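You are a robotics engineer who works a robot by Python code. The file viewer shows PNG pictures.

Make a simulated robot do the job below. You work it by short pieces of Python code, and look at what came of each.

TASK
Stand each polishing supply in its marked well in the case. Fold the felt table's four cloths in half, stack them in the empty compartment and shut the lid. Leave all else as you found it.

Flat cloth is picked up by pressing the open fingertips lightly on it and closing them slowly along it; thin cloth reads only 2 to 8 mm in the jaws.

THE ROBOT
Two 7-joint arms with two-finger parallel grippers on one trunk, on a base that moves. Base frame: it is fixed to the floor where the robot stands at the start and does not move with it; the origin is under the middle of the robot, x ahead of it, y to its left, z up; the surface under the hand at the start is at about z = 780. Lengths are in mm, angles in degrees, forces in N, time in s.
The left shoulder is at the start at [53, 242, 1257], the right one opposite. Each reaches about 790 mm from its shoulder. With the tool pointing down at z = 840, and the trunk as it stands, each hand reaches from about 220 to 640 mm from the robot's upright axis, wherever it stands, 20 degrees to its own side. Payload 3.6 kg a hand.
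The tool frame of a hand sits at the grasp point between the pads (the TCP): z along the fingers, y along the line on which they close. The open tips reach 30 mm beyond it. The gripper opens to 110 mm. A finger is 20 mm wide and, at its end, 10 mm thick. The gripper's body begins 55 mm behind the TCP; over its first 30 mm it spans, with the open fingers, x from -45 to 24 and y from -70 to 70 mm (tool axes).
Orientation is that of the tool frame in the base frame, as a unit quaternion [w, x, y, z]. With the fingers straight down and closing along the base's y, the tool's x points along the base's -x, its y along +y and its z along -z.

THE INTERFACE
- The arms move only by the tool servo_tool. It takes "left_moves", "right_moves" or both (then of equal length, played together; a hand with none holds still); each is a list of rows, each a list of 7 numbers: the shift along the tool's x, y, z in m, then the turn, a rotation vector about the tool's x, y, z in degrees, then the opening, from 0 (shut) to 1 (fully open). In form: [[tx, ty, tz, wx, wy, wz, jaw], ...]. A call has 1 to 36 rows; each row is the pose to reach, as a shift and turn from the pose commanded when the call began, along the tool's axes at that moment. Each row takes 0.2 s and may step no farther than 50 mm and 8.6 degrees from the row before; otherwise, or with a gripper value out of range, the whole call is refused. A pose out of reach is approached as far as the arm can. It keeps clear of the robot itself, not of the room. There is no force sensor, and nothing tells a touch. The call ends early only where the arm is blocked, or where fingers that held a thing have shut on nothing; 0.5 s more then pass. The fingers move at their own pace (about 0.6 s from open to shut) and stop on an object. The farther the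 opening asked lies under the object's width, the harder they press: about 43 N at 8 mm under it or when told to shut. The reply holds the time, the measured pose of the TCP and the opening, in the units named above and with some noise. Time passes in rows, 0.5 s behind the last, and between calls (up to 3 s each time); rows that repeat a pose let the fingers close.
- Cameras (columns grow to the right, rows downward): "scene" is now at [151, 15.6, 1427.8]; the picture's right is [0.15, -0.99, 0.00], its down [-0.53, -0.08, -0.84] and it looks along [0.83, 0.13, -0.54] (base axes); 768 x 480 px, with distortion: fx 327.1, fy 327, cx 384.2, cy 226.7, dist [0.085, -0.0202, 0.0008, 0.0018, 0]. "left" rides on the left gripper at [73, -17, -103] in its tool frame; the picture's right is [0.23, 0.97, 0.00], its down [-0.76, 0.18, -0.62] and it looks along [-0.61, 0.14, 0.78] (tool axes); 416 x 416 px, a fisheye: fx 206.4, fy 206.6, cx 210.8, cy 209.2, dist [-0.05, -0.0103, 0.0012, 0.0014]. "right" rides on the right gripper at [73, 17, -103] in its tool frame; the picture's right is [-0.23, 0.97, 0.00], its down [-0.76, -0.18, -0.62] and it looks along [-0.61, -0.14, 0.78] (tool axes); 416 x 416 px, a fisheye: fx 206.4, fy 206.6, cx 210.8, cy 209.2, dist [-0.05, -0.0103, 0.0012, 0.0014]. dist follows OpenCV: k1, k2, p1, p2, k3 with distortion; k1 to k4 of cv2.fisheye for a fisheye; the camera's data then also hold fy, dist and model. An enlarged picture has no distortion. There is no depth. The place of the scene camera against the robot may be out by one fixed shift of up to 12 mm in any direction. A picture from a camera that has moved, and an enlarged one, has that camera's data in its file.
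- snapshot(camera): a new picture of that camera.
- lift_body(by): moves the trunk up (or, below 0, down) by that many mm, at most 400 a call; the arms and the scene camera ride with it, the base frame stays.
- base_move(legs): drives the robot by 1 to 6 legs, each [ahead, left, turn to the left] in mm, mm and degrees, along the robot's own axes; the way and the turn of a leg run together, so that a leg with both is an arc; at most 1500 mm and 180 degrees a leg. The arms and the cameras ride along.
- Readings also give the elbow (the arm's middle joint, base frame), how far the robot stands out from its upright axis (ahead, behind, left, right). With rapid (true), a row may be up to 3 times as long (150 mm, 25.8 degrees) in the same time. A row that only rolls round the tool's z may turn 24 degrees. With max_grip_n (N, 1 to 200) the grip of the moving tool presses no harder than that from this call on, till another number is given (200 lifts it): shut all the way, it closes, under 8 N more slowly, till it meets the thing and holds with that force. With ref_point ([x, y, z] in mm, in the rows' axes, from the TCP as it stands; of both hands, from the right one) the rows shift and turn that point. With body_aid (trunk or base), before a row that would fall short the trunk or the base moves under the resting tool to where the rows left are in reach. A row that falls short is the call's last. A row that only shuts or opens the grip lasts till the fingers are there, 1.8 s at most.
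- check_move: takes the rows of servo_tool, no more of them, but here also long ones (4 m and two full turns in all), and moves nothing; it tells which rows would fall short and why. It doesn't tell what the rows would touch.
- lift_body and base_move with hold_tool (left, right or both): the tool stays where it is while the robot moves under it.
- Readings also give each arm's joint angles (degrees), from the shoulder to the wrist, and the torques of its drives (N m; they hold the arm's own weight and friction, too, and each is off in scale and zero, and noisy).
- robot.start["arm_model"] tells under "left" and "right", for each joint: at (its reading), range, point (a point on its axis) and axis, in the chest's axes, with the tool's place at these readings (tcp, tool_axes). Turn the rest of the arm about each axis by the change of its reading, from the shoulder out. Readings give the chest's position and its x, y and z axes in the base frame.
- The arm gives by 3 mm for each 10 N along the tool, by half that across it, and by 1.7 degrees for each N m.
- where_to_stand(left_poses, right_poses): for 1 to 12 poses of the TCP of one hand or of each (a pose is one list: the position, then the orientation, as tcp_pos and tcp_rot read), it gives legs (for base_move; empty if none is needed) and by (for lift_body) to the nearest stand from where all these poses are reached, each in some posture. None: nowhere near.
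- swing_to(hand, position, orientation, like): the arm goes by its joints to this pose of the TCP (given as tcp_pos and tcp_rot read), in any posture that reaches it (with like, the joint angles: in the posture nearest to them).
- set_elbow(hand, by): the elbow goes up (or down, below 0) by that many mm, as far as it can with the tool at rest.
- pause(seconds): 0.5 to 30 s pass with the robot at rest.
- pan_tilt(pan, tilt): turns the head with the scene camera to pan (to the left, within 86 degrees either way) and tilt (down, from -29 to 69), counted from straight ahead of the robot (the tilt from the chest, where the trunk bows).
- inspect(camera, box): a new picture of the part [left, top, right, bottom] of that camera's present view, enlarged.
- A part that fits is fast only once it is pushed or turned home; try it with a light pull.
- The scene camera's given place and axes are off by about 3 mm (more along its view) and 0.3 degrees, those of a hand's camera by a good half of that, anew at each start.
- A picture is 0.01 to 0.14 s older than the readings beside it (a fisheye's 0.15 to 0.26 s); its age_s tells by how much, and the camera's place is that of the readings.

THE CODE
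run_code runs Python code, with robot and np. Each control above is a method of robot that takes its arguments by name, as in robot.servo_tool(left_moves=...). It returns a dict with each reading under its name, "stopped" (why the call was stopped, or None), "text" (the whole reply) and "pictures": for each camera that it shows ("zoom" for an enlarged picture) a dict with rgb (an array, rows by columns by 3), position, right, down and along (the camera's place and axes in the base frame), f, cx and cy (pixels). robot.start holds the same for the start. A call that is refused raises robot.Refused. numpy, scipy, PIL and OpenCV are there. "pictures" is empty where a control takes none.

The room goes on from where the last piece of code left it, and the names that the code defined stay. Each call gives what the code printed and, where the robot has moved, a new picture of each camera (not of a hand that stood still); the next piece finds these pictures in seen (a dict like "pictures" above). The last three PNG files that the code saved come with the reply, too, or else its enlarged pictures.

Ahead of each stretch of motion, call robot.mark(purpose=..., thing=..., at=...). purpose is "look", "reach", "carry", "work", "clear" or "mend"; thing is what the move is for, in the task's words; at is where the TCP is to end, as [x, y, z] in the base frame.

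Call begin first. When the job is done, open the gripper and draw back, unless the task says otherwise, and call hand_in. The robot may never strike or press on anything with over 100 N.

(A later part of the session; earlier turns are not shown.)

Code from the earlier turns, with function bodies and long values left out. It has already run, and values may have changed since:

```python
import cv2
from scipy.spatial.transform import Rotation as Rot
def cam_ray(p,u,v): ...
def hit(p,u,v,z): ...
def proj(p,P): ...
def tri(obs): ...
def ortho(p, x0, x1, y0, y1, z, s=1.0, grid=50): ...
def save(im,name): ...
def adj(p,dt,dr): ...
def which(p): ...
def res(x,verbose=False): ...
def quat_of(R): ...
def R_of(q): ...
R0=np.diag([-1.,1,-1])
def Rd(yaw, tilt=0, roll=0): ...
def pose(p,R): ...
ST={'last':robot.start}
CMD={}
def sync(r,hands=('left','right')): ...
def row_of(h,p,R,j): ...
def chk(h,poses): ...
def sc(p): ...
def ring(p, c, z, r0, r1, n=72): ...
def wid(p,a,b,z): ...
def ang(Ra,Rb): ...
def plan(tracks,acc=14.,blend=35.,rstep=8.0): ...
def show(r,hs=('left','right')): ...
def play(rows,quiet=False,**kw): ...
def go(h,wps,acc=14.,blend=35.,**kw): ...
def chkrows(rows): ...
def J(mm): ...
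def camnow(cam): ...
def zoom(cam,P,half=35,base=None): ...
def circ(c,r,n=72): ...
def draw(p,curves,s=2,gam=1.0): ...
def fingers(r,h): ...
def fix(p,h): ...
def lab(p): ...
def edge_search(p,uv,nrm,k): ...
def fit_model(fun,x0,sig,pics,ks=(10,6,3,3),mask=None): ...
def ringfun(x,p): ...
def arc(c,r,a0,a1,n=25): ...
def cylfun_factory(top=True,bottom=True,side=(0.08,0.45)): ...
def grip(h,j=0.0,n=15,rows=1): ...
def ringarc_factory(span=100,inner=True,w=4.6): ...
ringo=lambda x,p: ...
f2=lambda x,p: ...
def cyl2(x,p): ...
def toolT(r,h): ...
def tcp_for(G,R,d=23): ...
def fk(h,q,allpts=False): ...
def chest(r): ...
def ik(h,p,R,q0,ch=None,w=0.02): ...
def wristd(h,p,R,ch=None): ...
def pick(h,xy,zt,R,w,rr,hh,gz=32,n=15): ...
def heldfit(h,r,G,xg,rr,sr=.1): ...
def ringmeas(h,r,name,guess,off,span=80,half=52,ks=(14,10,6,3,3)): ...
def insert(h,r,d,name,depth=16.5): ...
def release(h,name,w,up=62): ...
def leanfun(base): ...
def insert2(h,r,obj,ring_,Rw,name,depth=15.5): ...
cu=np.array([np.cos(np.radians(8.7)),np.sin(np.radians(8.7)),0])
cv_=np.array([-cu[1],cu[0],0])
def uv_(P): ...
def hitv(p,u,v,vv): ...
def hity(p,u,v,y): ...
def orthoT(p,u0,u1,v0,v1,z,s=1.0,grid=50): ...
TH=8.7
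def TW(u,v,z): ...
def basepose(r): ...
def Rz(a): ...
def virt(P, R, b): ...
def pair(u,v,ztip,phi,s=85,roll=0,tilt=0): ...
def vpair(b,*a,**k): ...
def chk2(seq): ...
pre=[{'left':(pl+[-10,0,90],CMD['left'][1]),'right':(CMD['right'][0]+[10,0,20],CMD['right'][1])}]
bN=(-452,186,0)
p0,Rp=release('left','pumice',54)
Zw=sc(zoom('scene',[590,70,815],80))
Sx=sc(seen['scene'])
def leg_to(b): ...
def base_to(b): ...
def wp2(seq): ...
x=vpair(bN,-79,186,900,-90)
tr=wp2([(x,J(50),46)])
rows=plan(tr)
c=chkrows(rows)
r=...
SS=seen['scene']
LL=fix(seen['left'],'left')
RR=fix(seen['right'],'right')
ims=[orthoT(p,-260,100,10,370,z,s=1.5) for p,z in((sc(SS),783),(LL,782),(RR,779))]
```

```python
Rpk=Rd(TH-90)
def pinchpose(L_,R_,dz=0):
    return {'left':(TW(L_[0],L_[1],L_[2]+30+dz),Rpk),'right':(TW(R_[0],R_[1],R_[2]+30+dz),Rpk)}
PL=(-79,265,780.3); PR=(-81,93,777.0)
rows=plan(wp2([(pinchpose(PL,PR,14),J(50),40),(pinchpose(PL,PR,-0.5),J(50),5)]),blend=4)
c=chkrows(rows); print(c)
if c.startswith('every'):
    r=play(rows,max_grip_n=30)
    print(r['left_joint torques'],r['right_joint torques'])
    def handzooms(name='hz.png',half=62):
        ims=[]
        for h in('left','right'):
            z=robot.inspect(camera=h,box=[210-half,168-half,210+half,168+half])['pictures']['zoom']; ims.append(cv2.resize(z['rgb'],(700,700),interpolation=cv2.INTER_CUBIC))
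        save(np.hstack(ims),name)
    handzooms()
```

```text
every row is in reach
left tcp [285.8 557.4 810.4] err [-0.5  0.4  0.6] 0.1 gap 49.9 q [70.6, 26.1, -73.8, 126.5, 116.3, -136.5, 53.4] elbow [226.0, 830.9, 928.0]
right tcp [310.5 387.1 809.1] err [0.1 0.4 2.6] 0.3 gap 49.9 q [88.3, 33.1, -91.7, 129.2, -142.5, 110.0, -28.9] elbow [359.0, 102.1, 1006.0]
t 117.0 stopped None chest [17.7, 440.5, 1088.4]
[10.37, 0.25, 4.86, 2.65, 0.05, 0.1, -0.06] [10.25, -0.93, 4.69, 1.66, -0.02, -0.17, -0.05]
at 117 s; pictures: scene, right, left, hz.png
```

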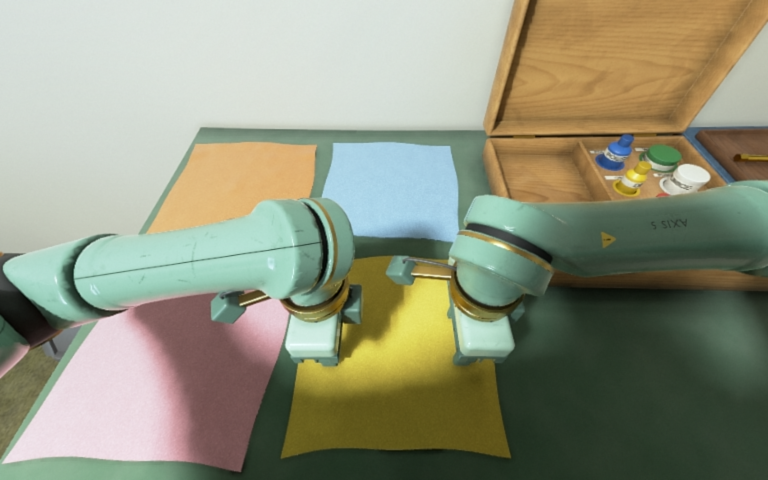

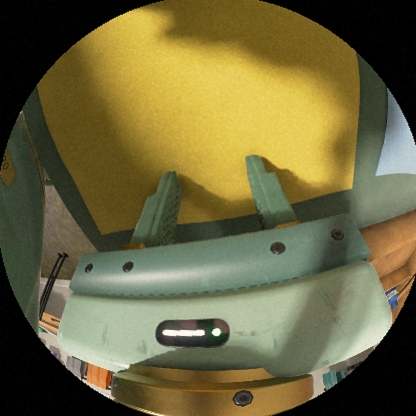

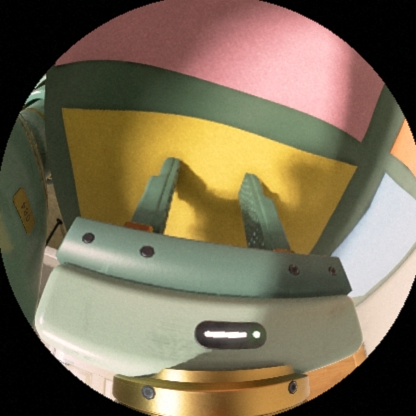

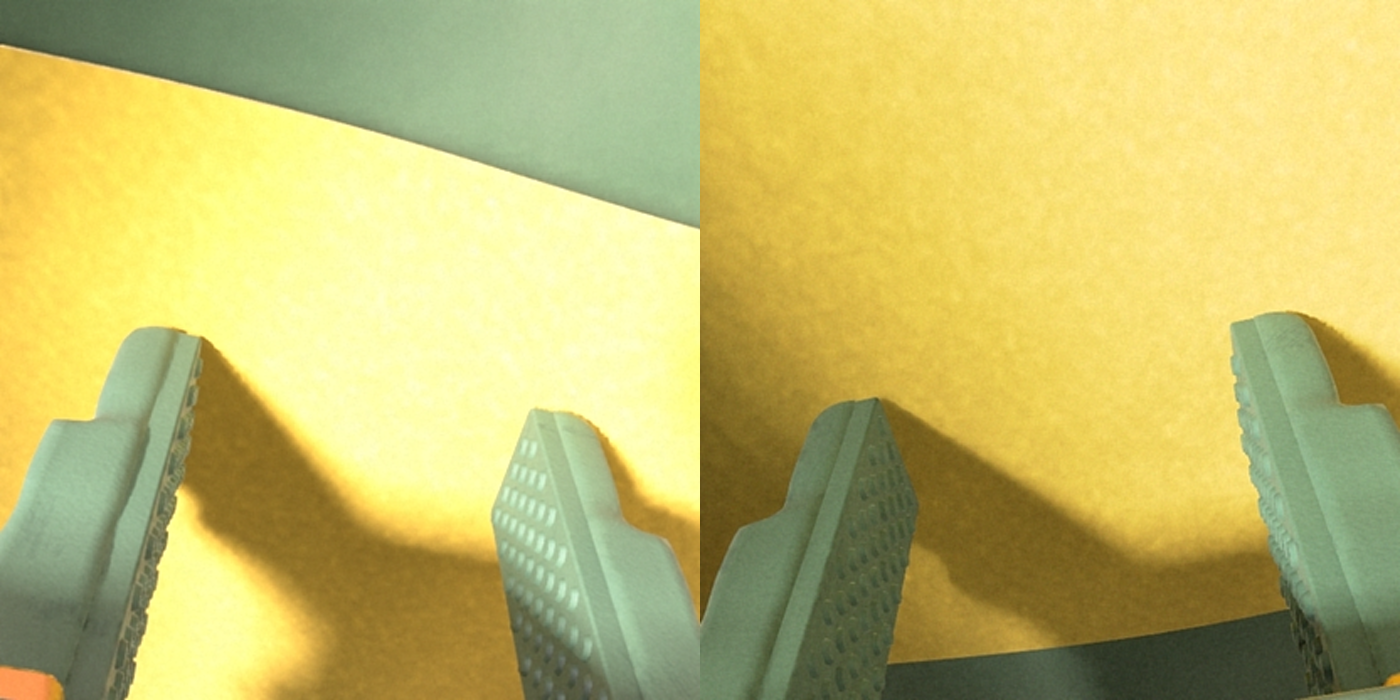

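```python
def close_on_cloth(dzl=0,dzr=0,w0=50):
    ws=[w0]+list(np.linspace(w0,0,11)[1:])+[0]
    rows={}
    for h,dz in(('left',dzl),('right',dzr)):
        p,R,_=CMD[h]; rows[h]=[(p+[0,0,dz],R,J(w)) for w in ws]
    return play(rows)
robot.mark(purpose='work',thing='yellow cloth',at=[float(a) for a in CMD['left'][0]+[0,0,150]])
r=close_on_cloth(-1.5,0)
handzooms()
```

```text
left tcp [286.5 557.5 810.1] err [0.2 0.5 1.8] 0.1 gap 2.3 q [70.9, 26.0, -74.0, 126.1, 116.3, -136.2, 53.2] elbow [226.9, 831.1, 929.0]
right tcp [310.  387.6 808.8] err [-0.4  0.9  2.3] 0.3 gap 2.3 q [88.3, 33.0, -91.8, 129.3, -142.7, 110.0, -28.6] elbow [360.0, 102.1, 1006.1]
t 121.8 stopped None chest [17.4, 440.4, 1088.5]
at 122 s; pictures: scene, right, left, hz.png
```

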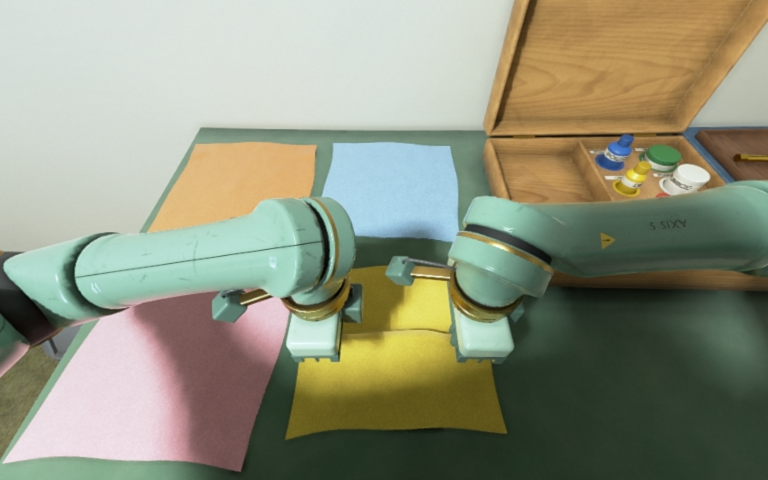

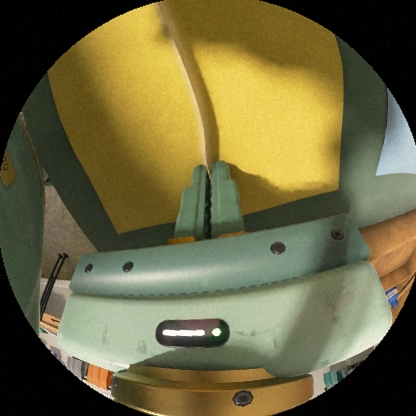

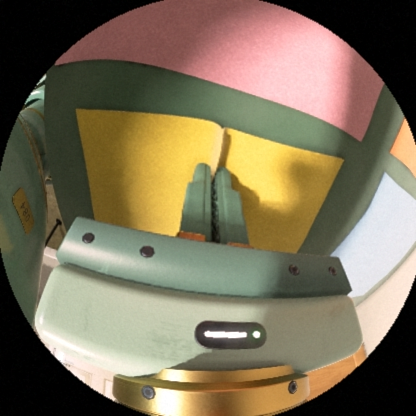

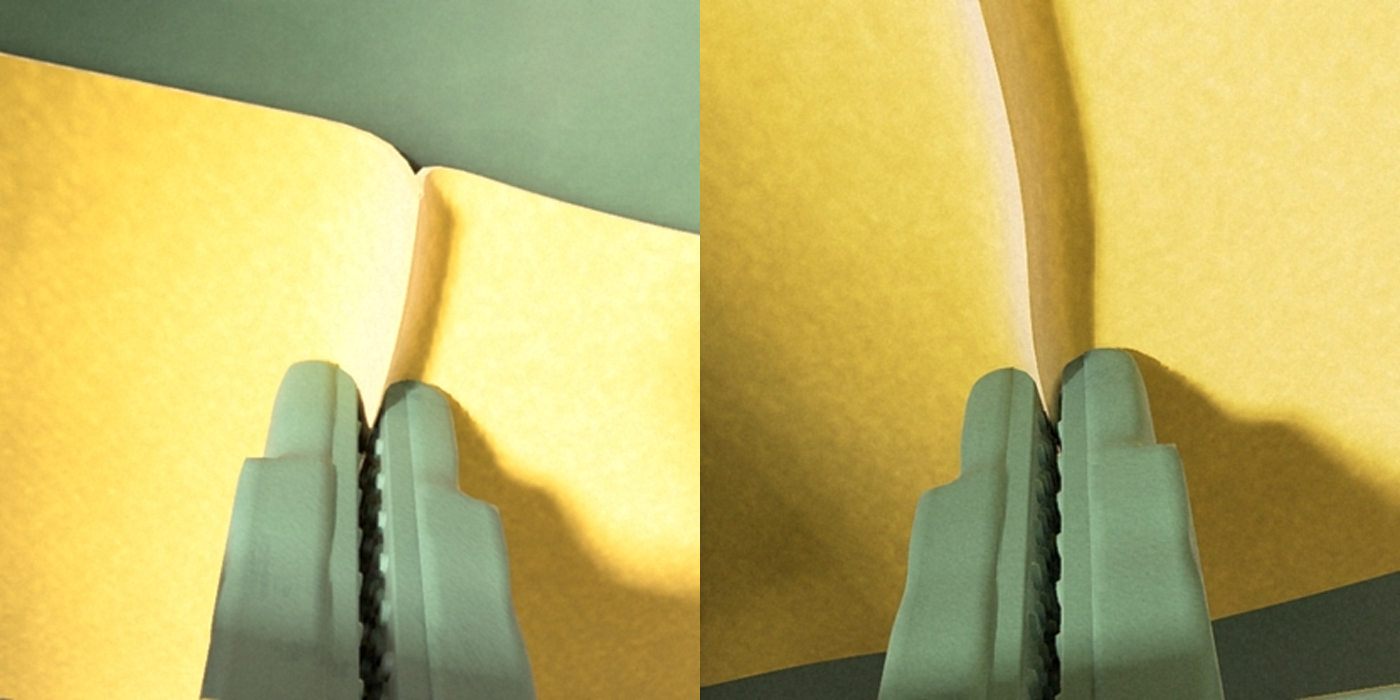

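```python
save(orthoT(sc(seen['scene']),-260,100,10,370,783,s=1.5),'top.png')
rows=plan(wp2([(pinchpose(PL,PR,185),0,26)]),acc=8)
r=play(rows)
```

```text
left tcp [285.8 556.8 995.7] err [-0.5 -0.2  0.4] 0.6 gap 2.3 q [107.8, 25.8, -72.1, 125.2, 151.2, -130.2, 58.6] elbow [269.9, 837.0, 1109.9]
right tcp [309.3 387.6 992.6] err [-1.1  0.9  0.6] 0.3 gap 2.0 q [109.0, 31.0, -73.4, 128.5, -120.4, 127.8, -35.3] elbow [372.0, 113.0, 1114.8]
t 124.3 stopped None chest [17.8, 440.5, 1088.3]
at 124 s; pictures: scene, right, left, top.png
```

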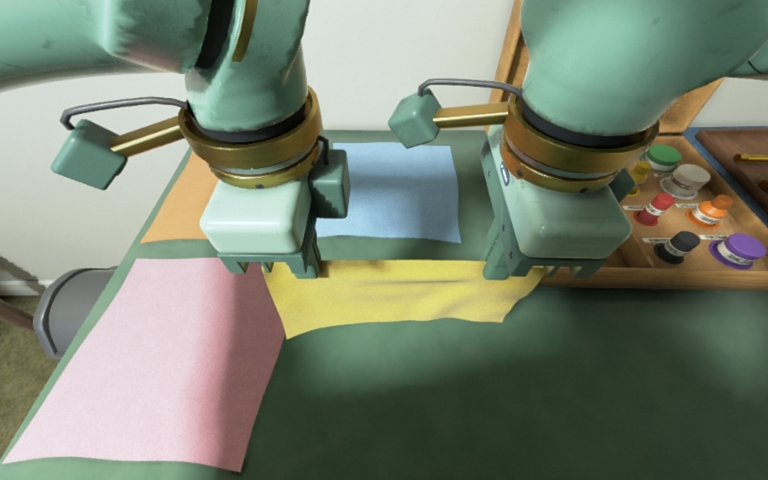

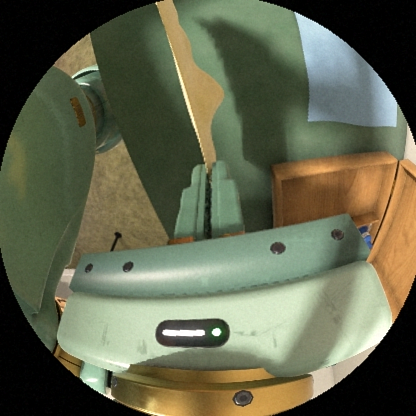

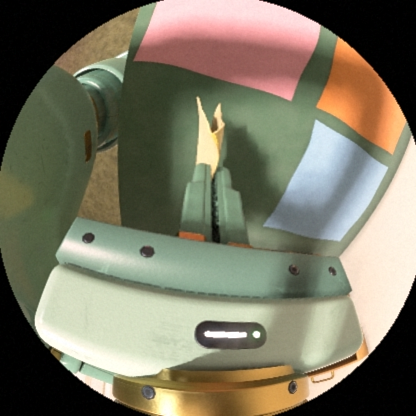

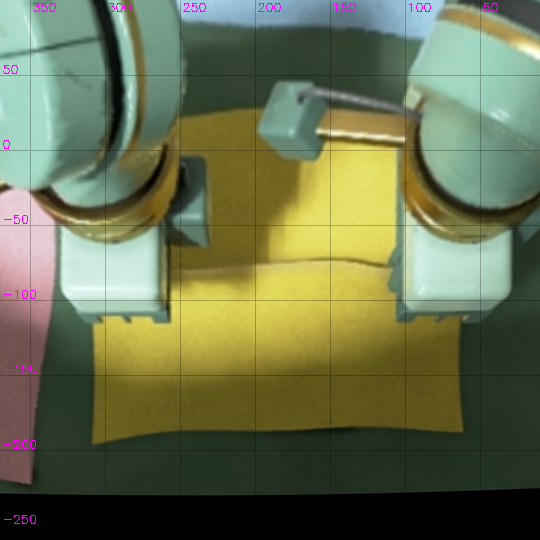

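```python
def pp(par,b=None):
    # par: u,v,ztip,phi,s,roll,tilt, left off(3), right off(3), jaw mm
    x=pair(par[0],par[1],par[2],par[3],s=par[4],roll=par[5],tilt=par[6])
    x={'left':(x['left'][0]+par[7]*cu+par[8]*cv_+[0,0,par[9]],x['left'][1]),'right':(x['right'][0]+par[10]*cu+par[11]*cv_+[0,0,par[12]],x['right'][1])}
    return x
def par_now():
    pl,Rl,j=CMD['left']; pr,Rr,_=CMD['right']; tl=pl+30*Rl[:,2]; tr_=pr+30*Rr[:,2]
    e=Rot.from_matrix(Rl@R0).as_euler('ZXY',degrees=True); phi=e[0]-TH; C=uv_((tl+tr_)/2); f=Rz(phi)[:,0]
    s=(uv_(tr_)-uv_(tl))@f/2
    return np.array([C[0],C[1],C[2],phi,s,e[1],-e[2],*(uv_(tl)-(C-s*f)),*(uv_(tr_)-(C+s*f)),j*110])
def P_(u,v,z,phi,s,roll=0,tilt=0,ol=(0,0,0),orr=(0,0,0),jaw=0): return np.array([u,v,z,phi,s,roll,tilt,*ol,*orr,jaw],float)
def rel(par,b):
    # the same robot-relative pose, if the robot stood at b, in table terms for where it stands now
    o,hd=basepose(ST['last']); ob=uv_(o); dth=(hd-TH)-b[2]; M=Rz(dth); q=par.copy()
    q[:2]=(ob+M@np.array([par[0]-b[0],par[1]-b[1],0]))[:2]; q[3]+=dth; q[7:10]=M@par[7:10]; q[10:13]=M@par[10:13]; return q
def planpair(wps,acc=10.,blend=30.,rstep=6.0):
    W=[par_now()]+[w for w,_ in wps]; steps=[s for _,s in wps]; n=len(steps)
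    def dist(a,b,st):
        A,B=pp(a),pp(b); return max(max(np.linalg.norm(A[h][0]-B[h][0]),ang(A[h][1],B[h][1])*st/rstep) for h in A)
    L=[max(sum(dist(W[i]+(W[i+1]-W[i])*k/6,W[i]+(W[i+1]-W[i])*(k+1)/6,steps[i]) for k in range(6)),1e-3) for i in range(n)]
    S=np.concatenate([[0],np.cumsum(L)])
    seg=lambda s:min(max(np.searchsorted(S,s,side='right')-1,0),n-1)
    def lin(s): i=seg(s); return W[i]+(W[i+1]-W[i])*(s-S[i])/L[i]
    def at(s):
        for i in range(1,n):
            d=min(blend,L[i-1]*.45,L[i]*.45)
            if abs(s-S[i])<d:
                t=(s-S[i]+d)/(2*d); return (1-t)**2*lin(S[i]-d)+2*t*(1-t)*W[i]+t*t*lin(S[i]+d)
        return lin(s)
    ss=np.linspace(0,S[-1],max(int(S[-1]*2),20)); ds=ss[1]-ss[0]; v=np.array([steps[seg(s)] for s in ss],float)
    v[0]=min(v[0],acc*.4); v[-1]=min(v[-1],acc*.3)
    for i in range(1,len(v)): v[i]=min(v[i],np.sqrt(v[i-1]**2+2*acc*ds))
    for i in range(len(v)-2,-1,-1): v[i]=min(v[i],np.sqrt(v[i+1]**2+2*acc*ds))
    t=np.concatenate([[0],np.cumsum(ds/(0.5*(v[1:]+v[:-1])))]); N=max(int(np.ceil(t[-1])),1)
    ps=[at(s) for s in np.interp(np.arange(1,N+1)*t[-1]/N,t,ss)]
    return {h:[(*pp(p)[h],J(p[13])) for p in ps] for h in('left','right')}
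print(par_now().round(1))
bP=(-460,-55,15)
OL=(3,0,0); OR=(0,-4,-3)
carry=P_(143,-115,962,0,85,roll=-12,tilt=4,ol=OL,orr=OR)
rows=planpair([(rel(carry,bP),38)])
c=chkrows(rows); print(c,len(rows['left']))
lay=[rel(P_(146,v,z,0,85,roll=ro,tilt=4,ol=OL,orr=OR),bP) for v,z,ro in[(-165,905,-18),(-150,882,-18),(-52,794,-15),(-25,870,-15)]]
print(chk2([pp(rel(carry,bP)*.5+par_now()*.5),pp(rel(carry,bP))]+[pp(p) for p in lay]))
print([(round(wristd('left',*pp(p)['left'])),round(wristd('right',*pp(p)['right']))) for p in lay])
robot.mark(purpose='carry',thing='yellow cloth',at=[float(a) for a in TW(61,-52,823)])
if c.startswith('every'):
    r=play(rows)
    r=base_to(bP)
    r=robot.pan_tilt(pan=-18,tilt=36); ST['last']=r
```

```text
[-80.  179.  963.6 -90.   86.    0.   -0.    1.    0.    1.6  -1.    0.   -1.6   0. ]
every row is in reach 16
every row is in reach
[(557, 535), (548, 539), (514, 579), (498, 586)]
left tcp [441.2 321.1 991.7] err [0.7 1.3 0.4] 0.2 gap 2.3 q [112.5, -15.6, -81.5, 61.3, 128.7, -104.7, 96.6] elbow [301.9, 617.1, 1129.0]
right tcp [605.7 299.4 988.3] err [-0.6  0.5  0. ] 0.2 gap 2.0 q [123.9, 22.2, -110.4, 61.3, -117.6, 115.8, -168.9] elbow [369.9, 157.8, 1174.0]
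t 129.3 stopped None chest [17.9, 440.4, 1088.7]
leg [ -41.6 -241.4   14.5] -> [-462.2  -55.6] 14.6 stopped None t 131.6 chest [39.4, 217.0, 1088.9]
at 133 s; pictures: scene, right, left
```

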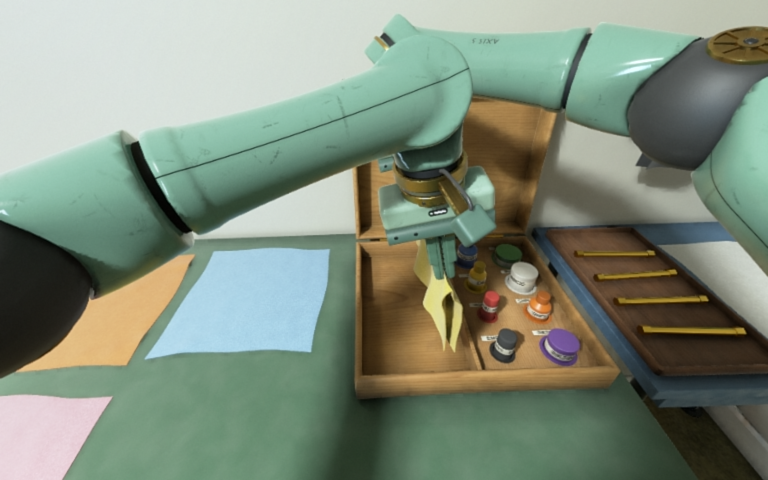

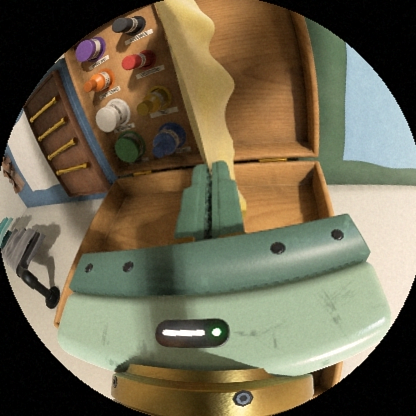

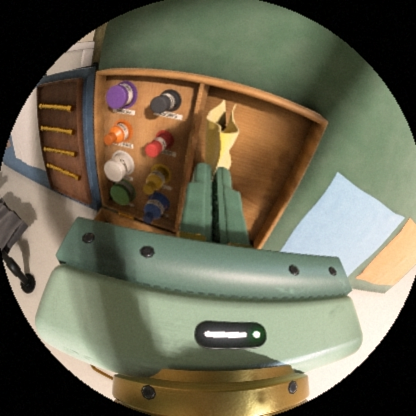

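```python
SS=seen['scene']; LL=fix(seen['left'],'left'); RR=fix(seen['right'],'right')
ims=[orthoT(p,-30,320,-220,40,z,s=2,grid=20) for p,z in((sc(SS),826),(LL,824.5),(RR,821.5))]
save(np.hstack(ims),'top.png')
Zq=sc(zoom('scene',TW(60,-115,880),70,SS)); Lq=fix(robot.inspect(camera='left',box=[170,80,270,180])['pictures']['zoom'],'left')
save(np.hstack([Zq['rgb'],cv2.resize(Lq['rgb'],(480,480))]),'e1.png')
print(par_now().round(1))
```

```text
[ 143.2 -121.   960.7   -0.2   83.1  -12.3    3.8    0.     2.1    1.4   -0.    -2.1   -1.4    0. ]
at 134 s; pictures: top.png, e1.png
```

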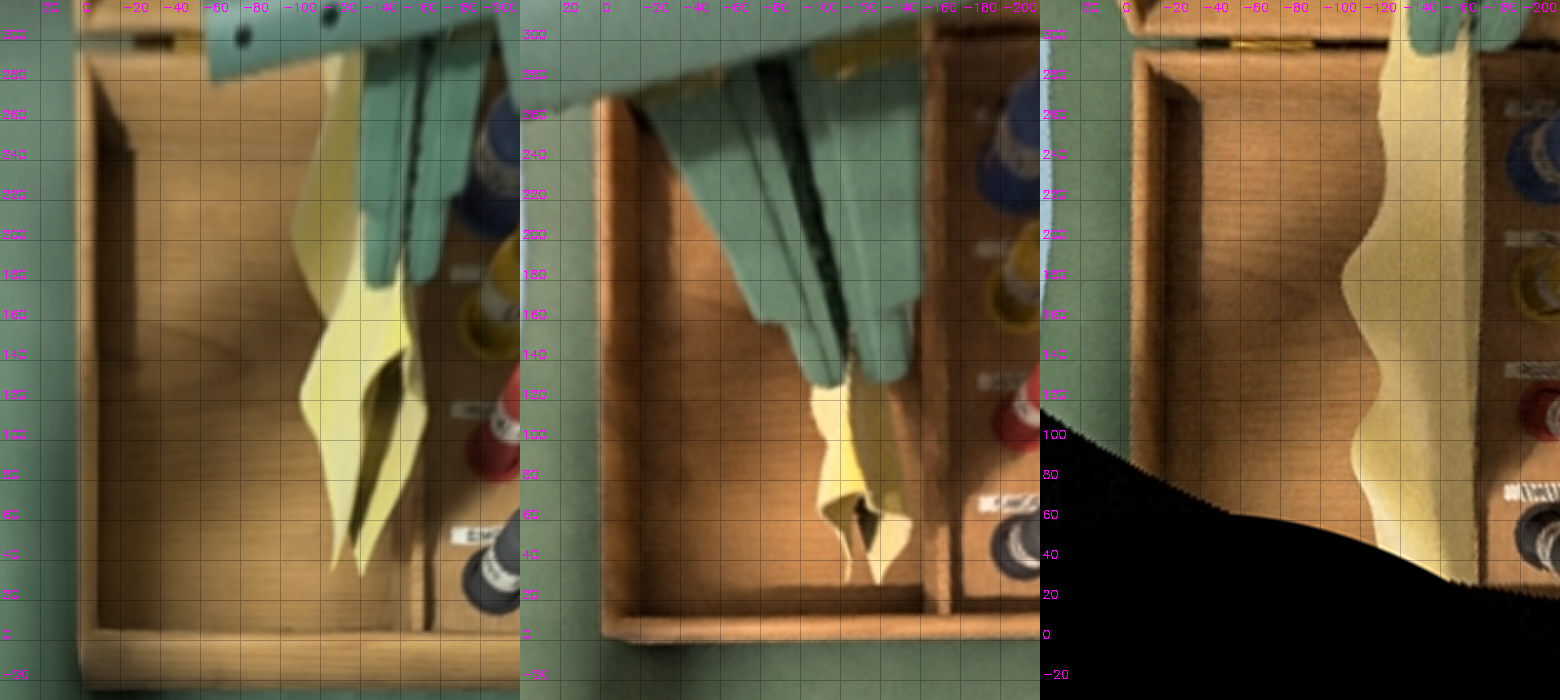

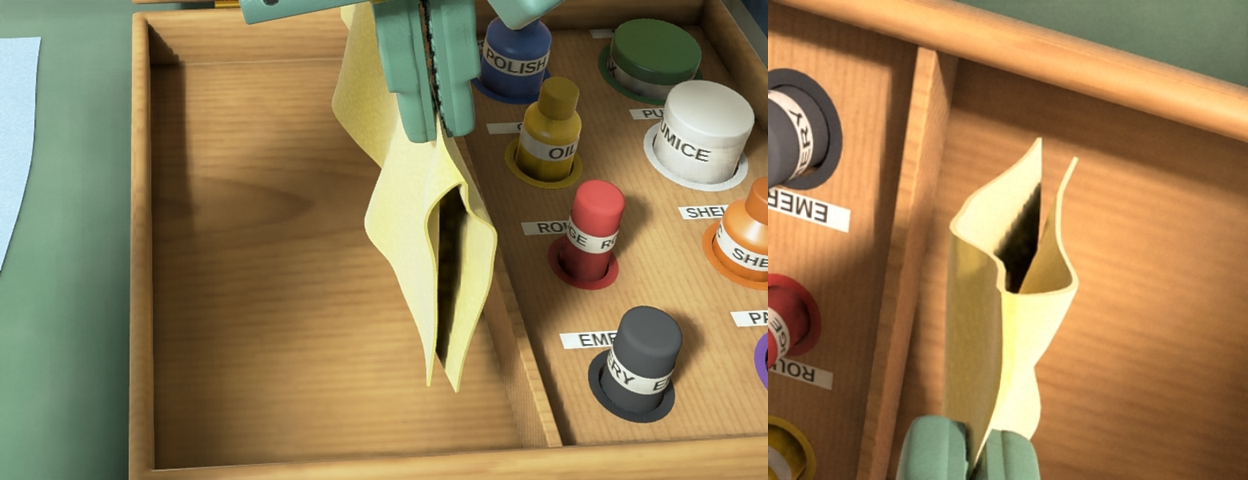

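```python
for a,b in[((429,386),(267,137)),((457,391),(236,120))]:
    X,e=tri([(Zq,*a),(Lq,*b)]); print(uv_(X).round(0),e)
OL=(0,1,0); OR=(0,-5,-2.5); UC=147.5
def LP(v,z,ro,jaw=0,s=85): return P_(UC,v,z,0,s,roll=ro,tilt=4,ol=OL,orr=OR,jaw=jaw)
rows=planpair([(LP(-152,922,-18),25),(LP(-160,898,-18),14),(LP(-142,880,-18),12),(LP(-100,838,-17),14)],acc=6,blend=10)
c=chkrows(rows); print(c,len(rows['left']))
if c.startswith('every'):
    r=play(rows)
    Zq=sc(zoom('scene',TW(120,-100,810),70)); save(Zq['rgb'],'e1.png')
```

```text
[  26. -120.  838.] [1.4, 1.4]
[  25. -132.  836.] [1.2, 1.2]
every row is in reach 14
left tcp [479.3 227.4 866.8] err [1.4 0.5 0.2] 0.5 gap 2.3 q [96.5, -8.0, -86.4, 70.8, 110.6, -88.9, 90.3] elbow [268.0, 499.9, 1043.9]
right tcp [645.9 246.8 863.4] err [-0.9  0.1 -0.7] 0.5 gap 2.0 q [110.3, 15.3, -112.6, 54.9, -120.5, 106.1, -161.3] elbow [456.0, 71.9, 1105.1]
t 136.9 stopped None chest [39.3, 217.4, 1088.8]
at 137 s; pictures: scene, right, left, e1.png
```

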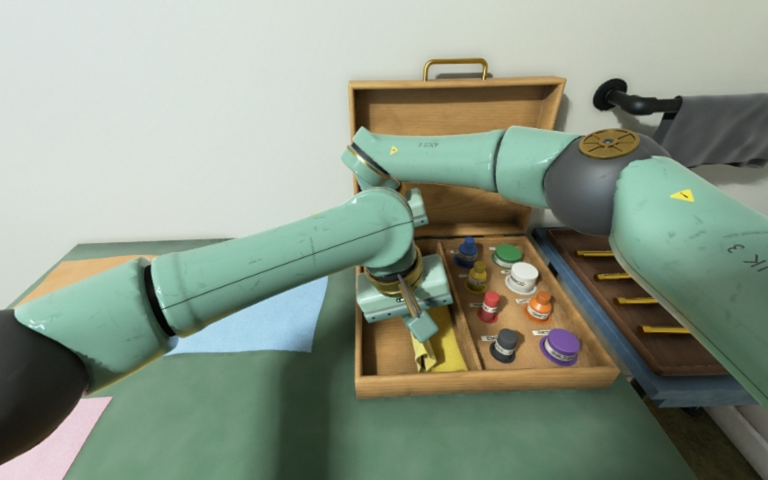

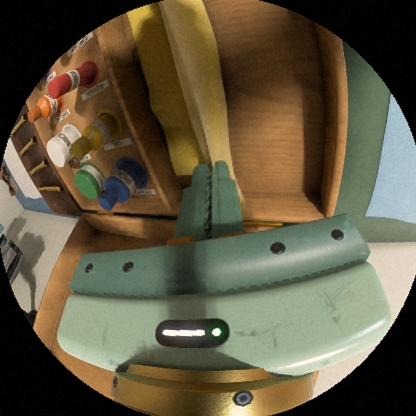

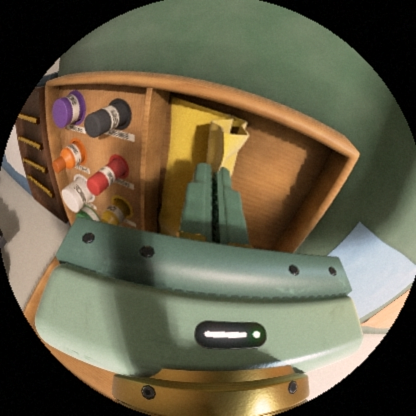

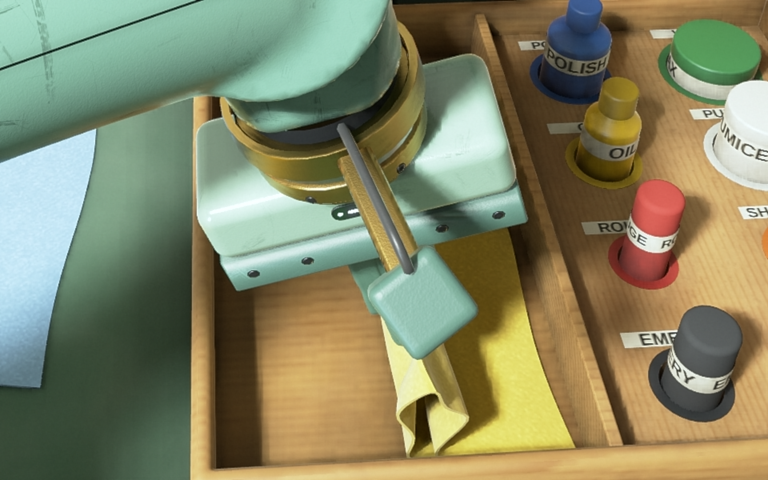

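```python
LL=fix(seen['left'],'left'); RR=fix(seen['right'],'right')
save(np.hstack([orthoT(p,-30,320,-220,40,z,s=2,grid=20) for p,z in((LL,788.5),(RR,786))]),'top.png')
rows=planpair([(LP(-66,806,-16),14),(LP(-50,795,-15),10)],acc=6,blend=8)
c=chkrows(rows); print(c,len(rows['left']))
if c.startswith('every'):
    r=play(rows)
    Zq=sc(zoom('scene',TW(120,-90,810),70)); save(Zq['rgb'],'e1.png')
```

```text
every row is in reach 7
left tcp [471.4 275.6 824.3] err [0.9 0.2 0.4] 0.6 gap 2.3 q [92.5, -0.7, -88.6, 76.0, 106.5, -87.0, 87.9] elbow [255.1, 537.1, 1021.0]
right tcp [637.5 295.4 820.8] err [-1.9  0.3 -0.6] 0.5 gap 2.0 q [103.6, 5.9, -111.0, 42.1, -119.4, 101.8, -161.0] elbow [440.8, 121.2, 1069.0]
t 138.7 stopped None chest [39.2, 217.5, 1088.9]
at 139 s; pictures: scene, right, left, top.png, e1.png
```

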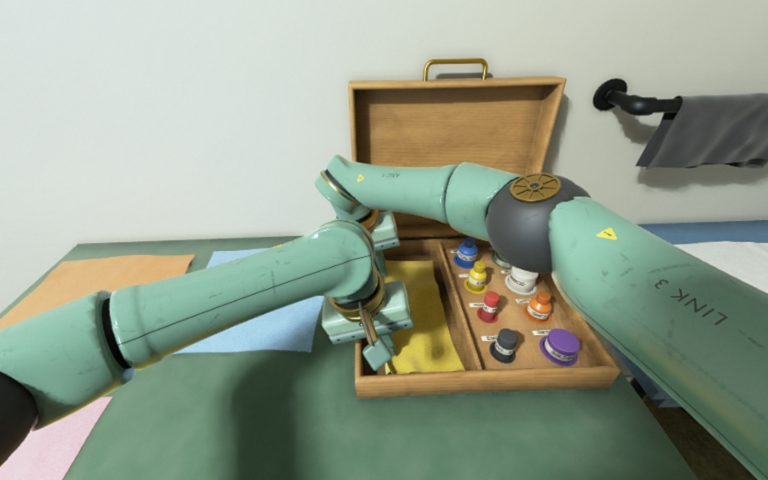

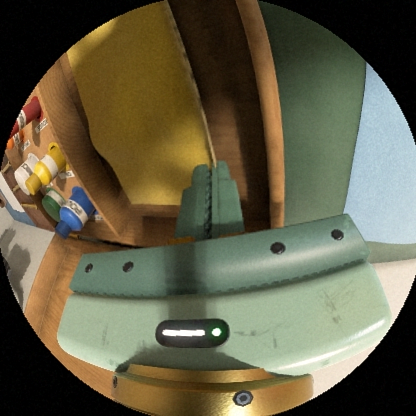

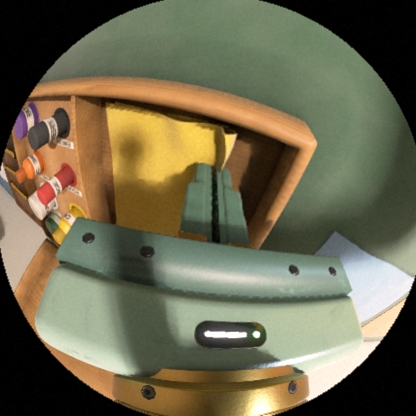

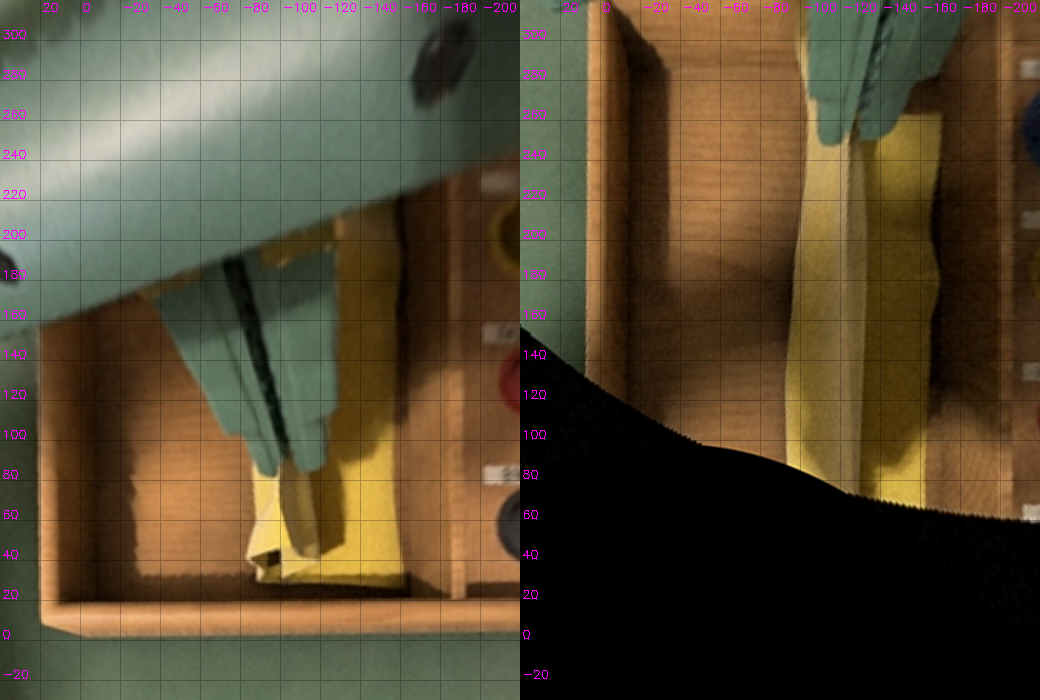

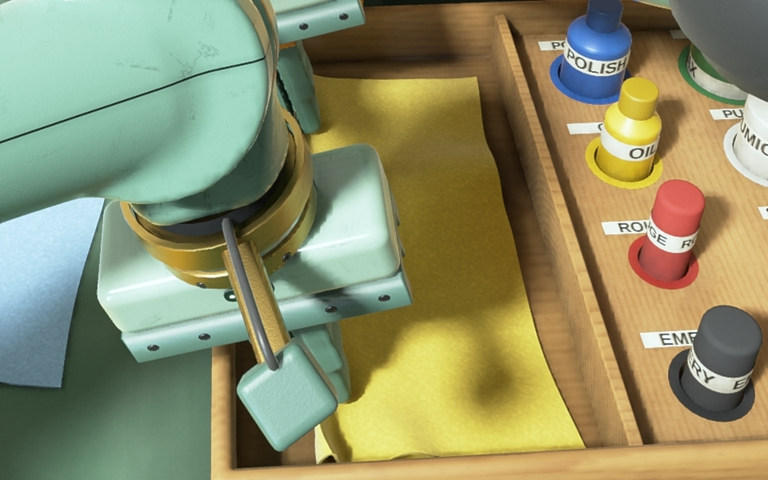

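```python
robot.mark(purpose='clear',thing='yellow cloth',at=[float(a) for a in TW(62,-20,900)])
x=pp(LP(-50,795,-15))
r=play({h:[(*x[h],J(15))] for h in x},quiet=True)
rows=planpair([(LP(-38,815,-15,15),10),(LP(-22,868,-12,22),25)],acc=6,blend=8)
c=chkrows(rows); print(c,len(rows['left']))
if c.startswith('every'):
    r=play(rows)
    Zq=sc(zoom('scene',TW(130,-90,800),75)); save(Zq['rgb'],'e1.png')
```

```text
every row is in reach 8
left tcp [466.3 301.5 897.2] err [-0.1 -0.  -0.1] 0.4 gap 21.1 q [101.9, 2.5, -86.9, 80.3, 117.5, -95.6, 92.6] elbow [255.1, 556.0, 1072.0]
right tcp [635.1 321.8 895.1] err [-0.3  0.5  0.3] 0.2 gap 21.1 q [110.7, 3.1, -110.2, 38.8, -116.1, 108.2, -166.6] elbow [434.0, 134.9, 1108.1]
t 141.5 stopped None chest [39.3, 217.3, 1088.9]
at 142 s; pictures: scene, right, left, e1.png
```

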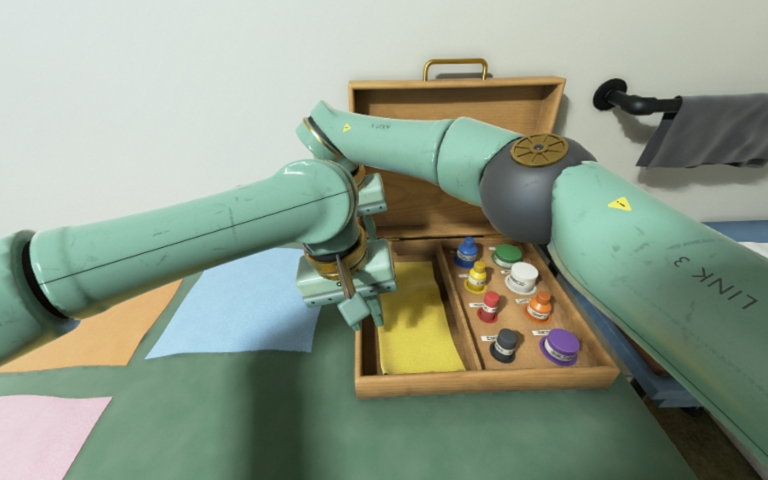

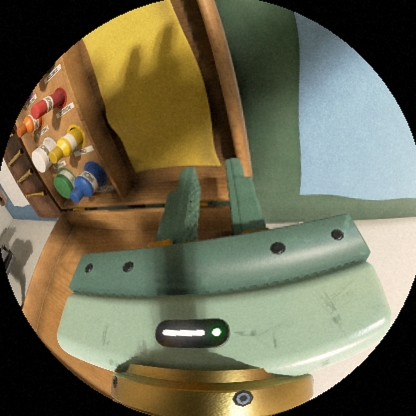

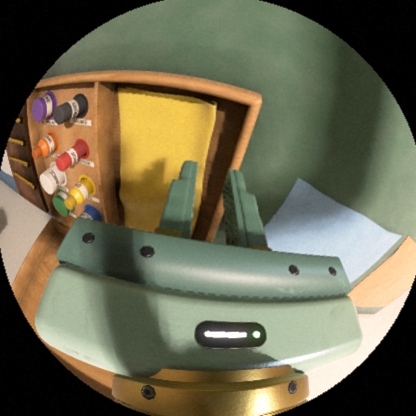

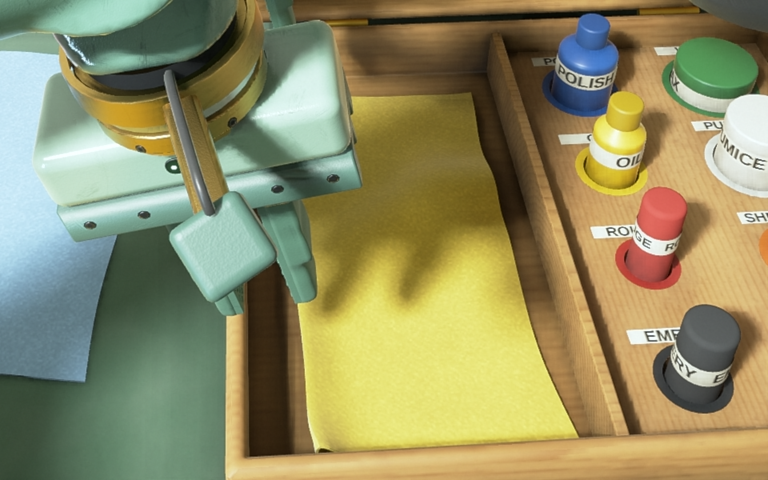

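```python
LL=fix(seen['left'],'left'); RR=fix(seen['right'],'right')
top1=np.hstack([orthoT(p,-30,320,-220,40,z,s=2,grid=20) for p,z in((LL,788.5),(RR,786))])
bF=(-450,188,0)
ready=P_(208,188,880,-90,86,jaw=50)
rows=planpair([(rel(ready,bF),42)],rstep=7.5)
c=chkrows(rows); print(c,len(rows['left']))
ru=np.array([uv_(x[0]) for x in rows['right']]); print('right max u',ru[:,0].max().round(0))
robot.mark(purpose='reach',thing='blue cloth',at=[float(a) for a in TW(212,275,812)])
if c.startswith('every'):
    r=play(rows)
    r=base_to(bF)
    def clothviews(u,v,name='top.png'):
        S_=sc(camnow('scene')); L_=fix(camnow('left'),'left'); R_=fix(camnow('right'),'right')
        save(np.hstack([orthoT(p,u-170,u+170,v-170,v+170,z,s=1.5,grid=20) for p,z in((S_,783),(L_,782),(R_,779.5))]),name); return S_,L_,R_
    save(top1,'top1.png')
    SS,LL,RR=clothviews(210,190)
```

```text
every row is in reach 14
right max u 235.0
left tcp [525.5 522.4 909.9] err [-0.2  0.  -0.1] 0.5 gap 51.1 q [98.9, 7.5, -72.6, 50.6, 117.3, -123.0, -6.0] elbow [242.9, 582.2, 1061.9]
right tcp [593.5 365.3 909.9] err [-0.5  0.8 -0.1] 0.3 gap 51.1 q [108.6, 6.9, -95.5, 48.6, -118.4, 107.9, -83.4] elbow [441.9, 118.1, 1103.1]
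t 144.9 stopped None chest [39.6, 217.5, 1088.0]
leg [ 43.4 240.7 -14.7] -> [-448.4  188.8] -0.2 stopped None t 146.8 chest [22.1, 437.1, 1088.2]
at 147 s; pictures: scene, right, left, top1.png, top.png
```

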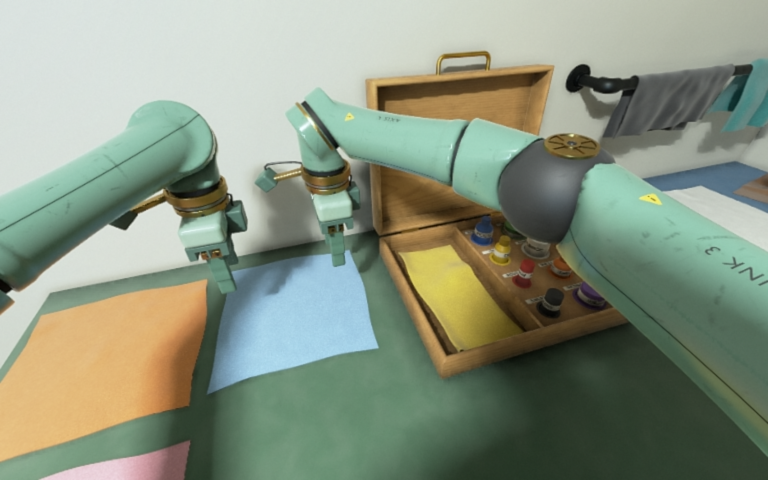

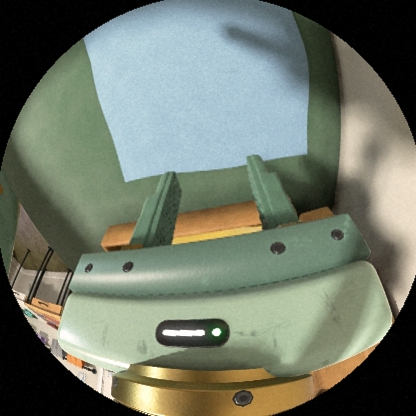

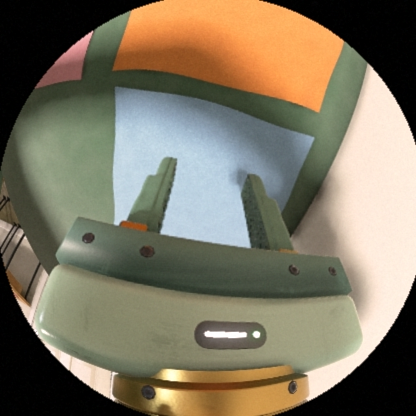

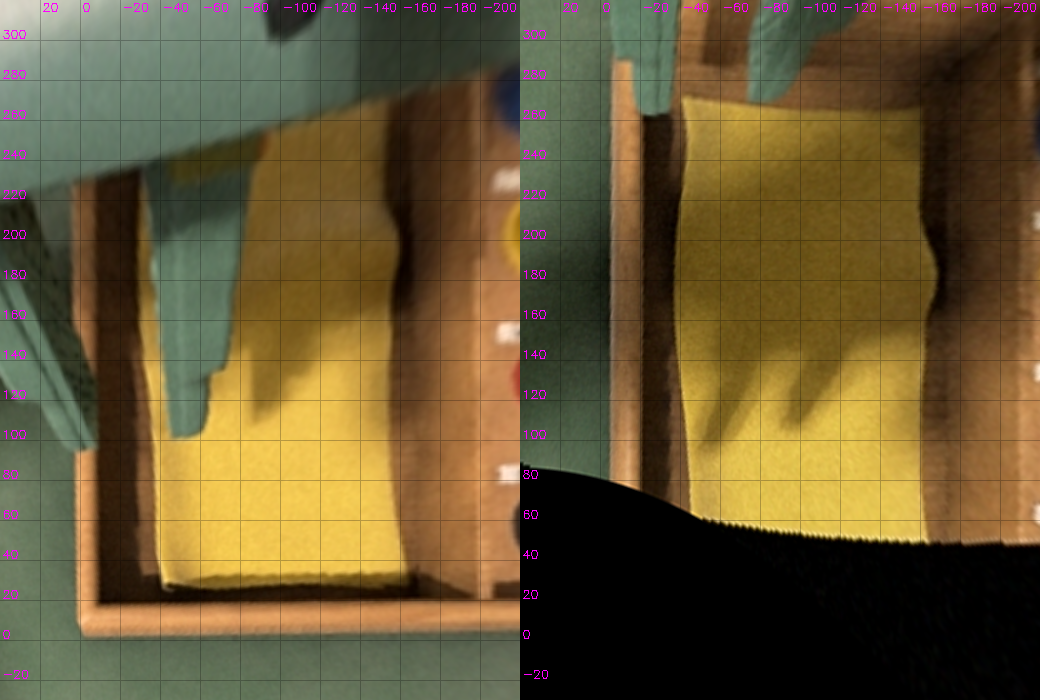

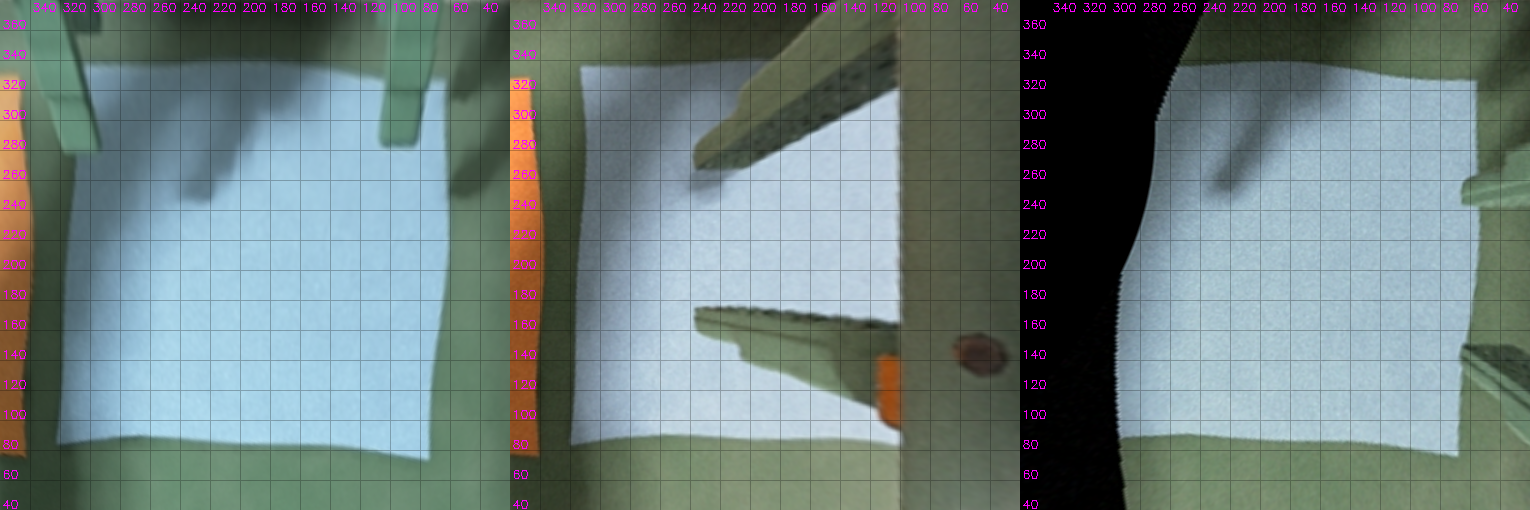

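```python
def pinchpose(L_,R_,dz=0):
    phi=np.degrees(np.arctan2(R_[1]-L_[1],R_[0]-L_[0])); R=Rd(TH+phi)
    return {'left':(TW(L_[0],L_[1],L_[2]+30+dz),R),'right':(TW(R_[0],R_[1],R_[2]+30+dz),R)}
def press(PL,PR):
    rows=plan(wp2([(pinchpose(PL,PR,14),J(50),35),(pinchpose(PL,PR,0),J(50),5)]),blend=4)
    c=chkrows(rows); print(c)
    if c.startswith('every'):
        r=play(rows); handzooms(); return r
PL=(212.5,272,778.6); PR=(204,100,777.0)
r=press(PL,PR)
```

```text
every row is in reach
left tcp [573.3 609.1 810.5] err [-0.1  1.1  1.9] 0.2 gap 48.4 q [89.5, 4.4, -72.3, 43.5, 103.3, -109.8, -20.5] elbow [306.9, 721.0, 1011.1]
right tcp [591.  437.1 807.9] err [-0.   0.4  0.9] 0.3 gap 49.9 q [97.9, 7.1, -95.7, 48.3, -120.3, 96.9, -75.0] elbow [385.1, 238.0, 1045.1]
t 149.4 stopped None chest [21.7, 437.5, 1088.3]
at 149 s; pictures: scene, right, left, hz.png
```

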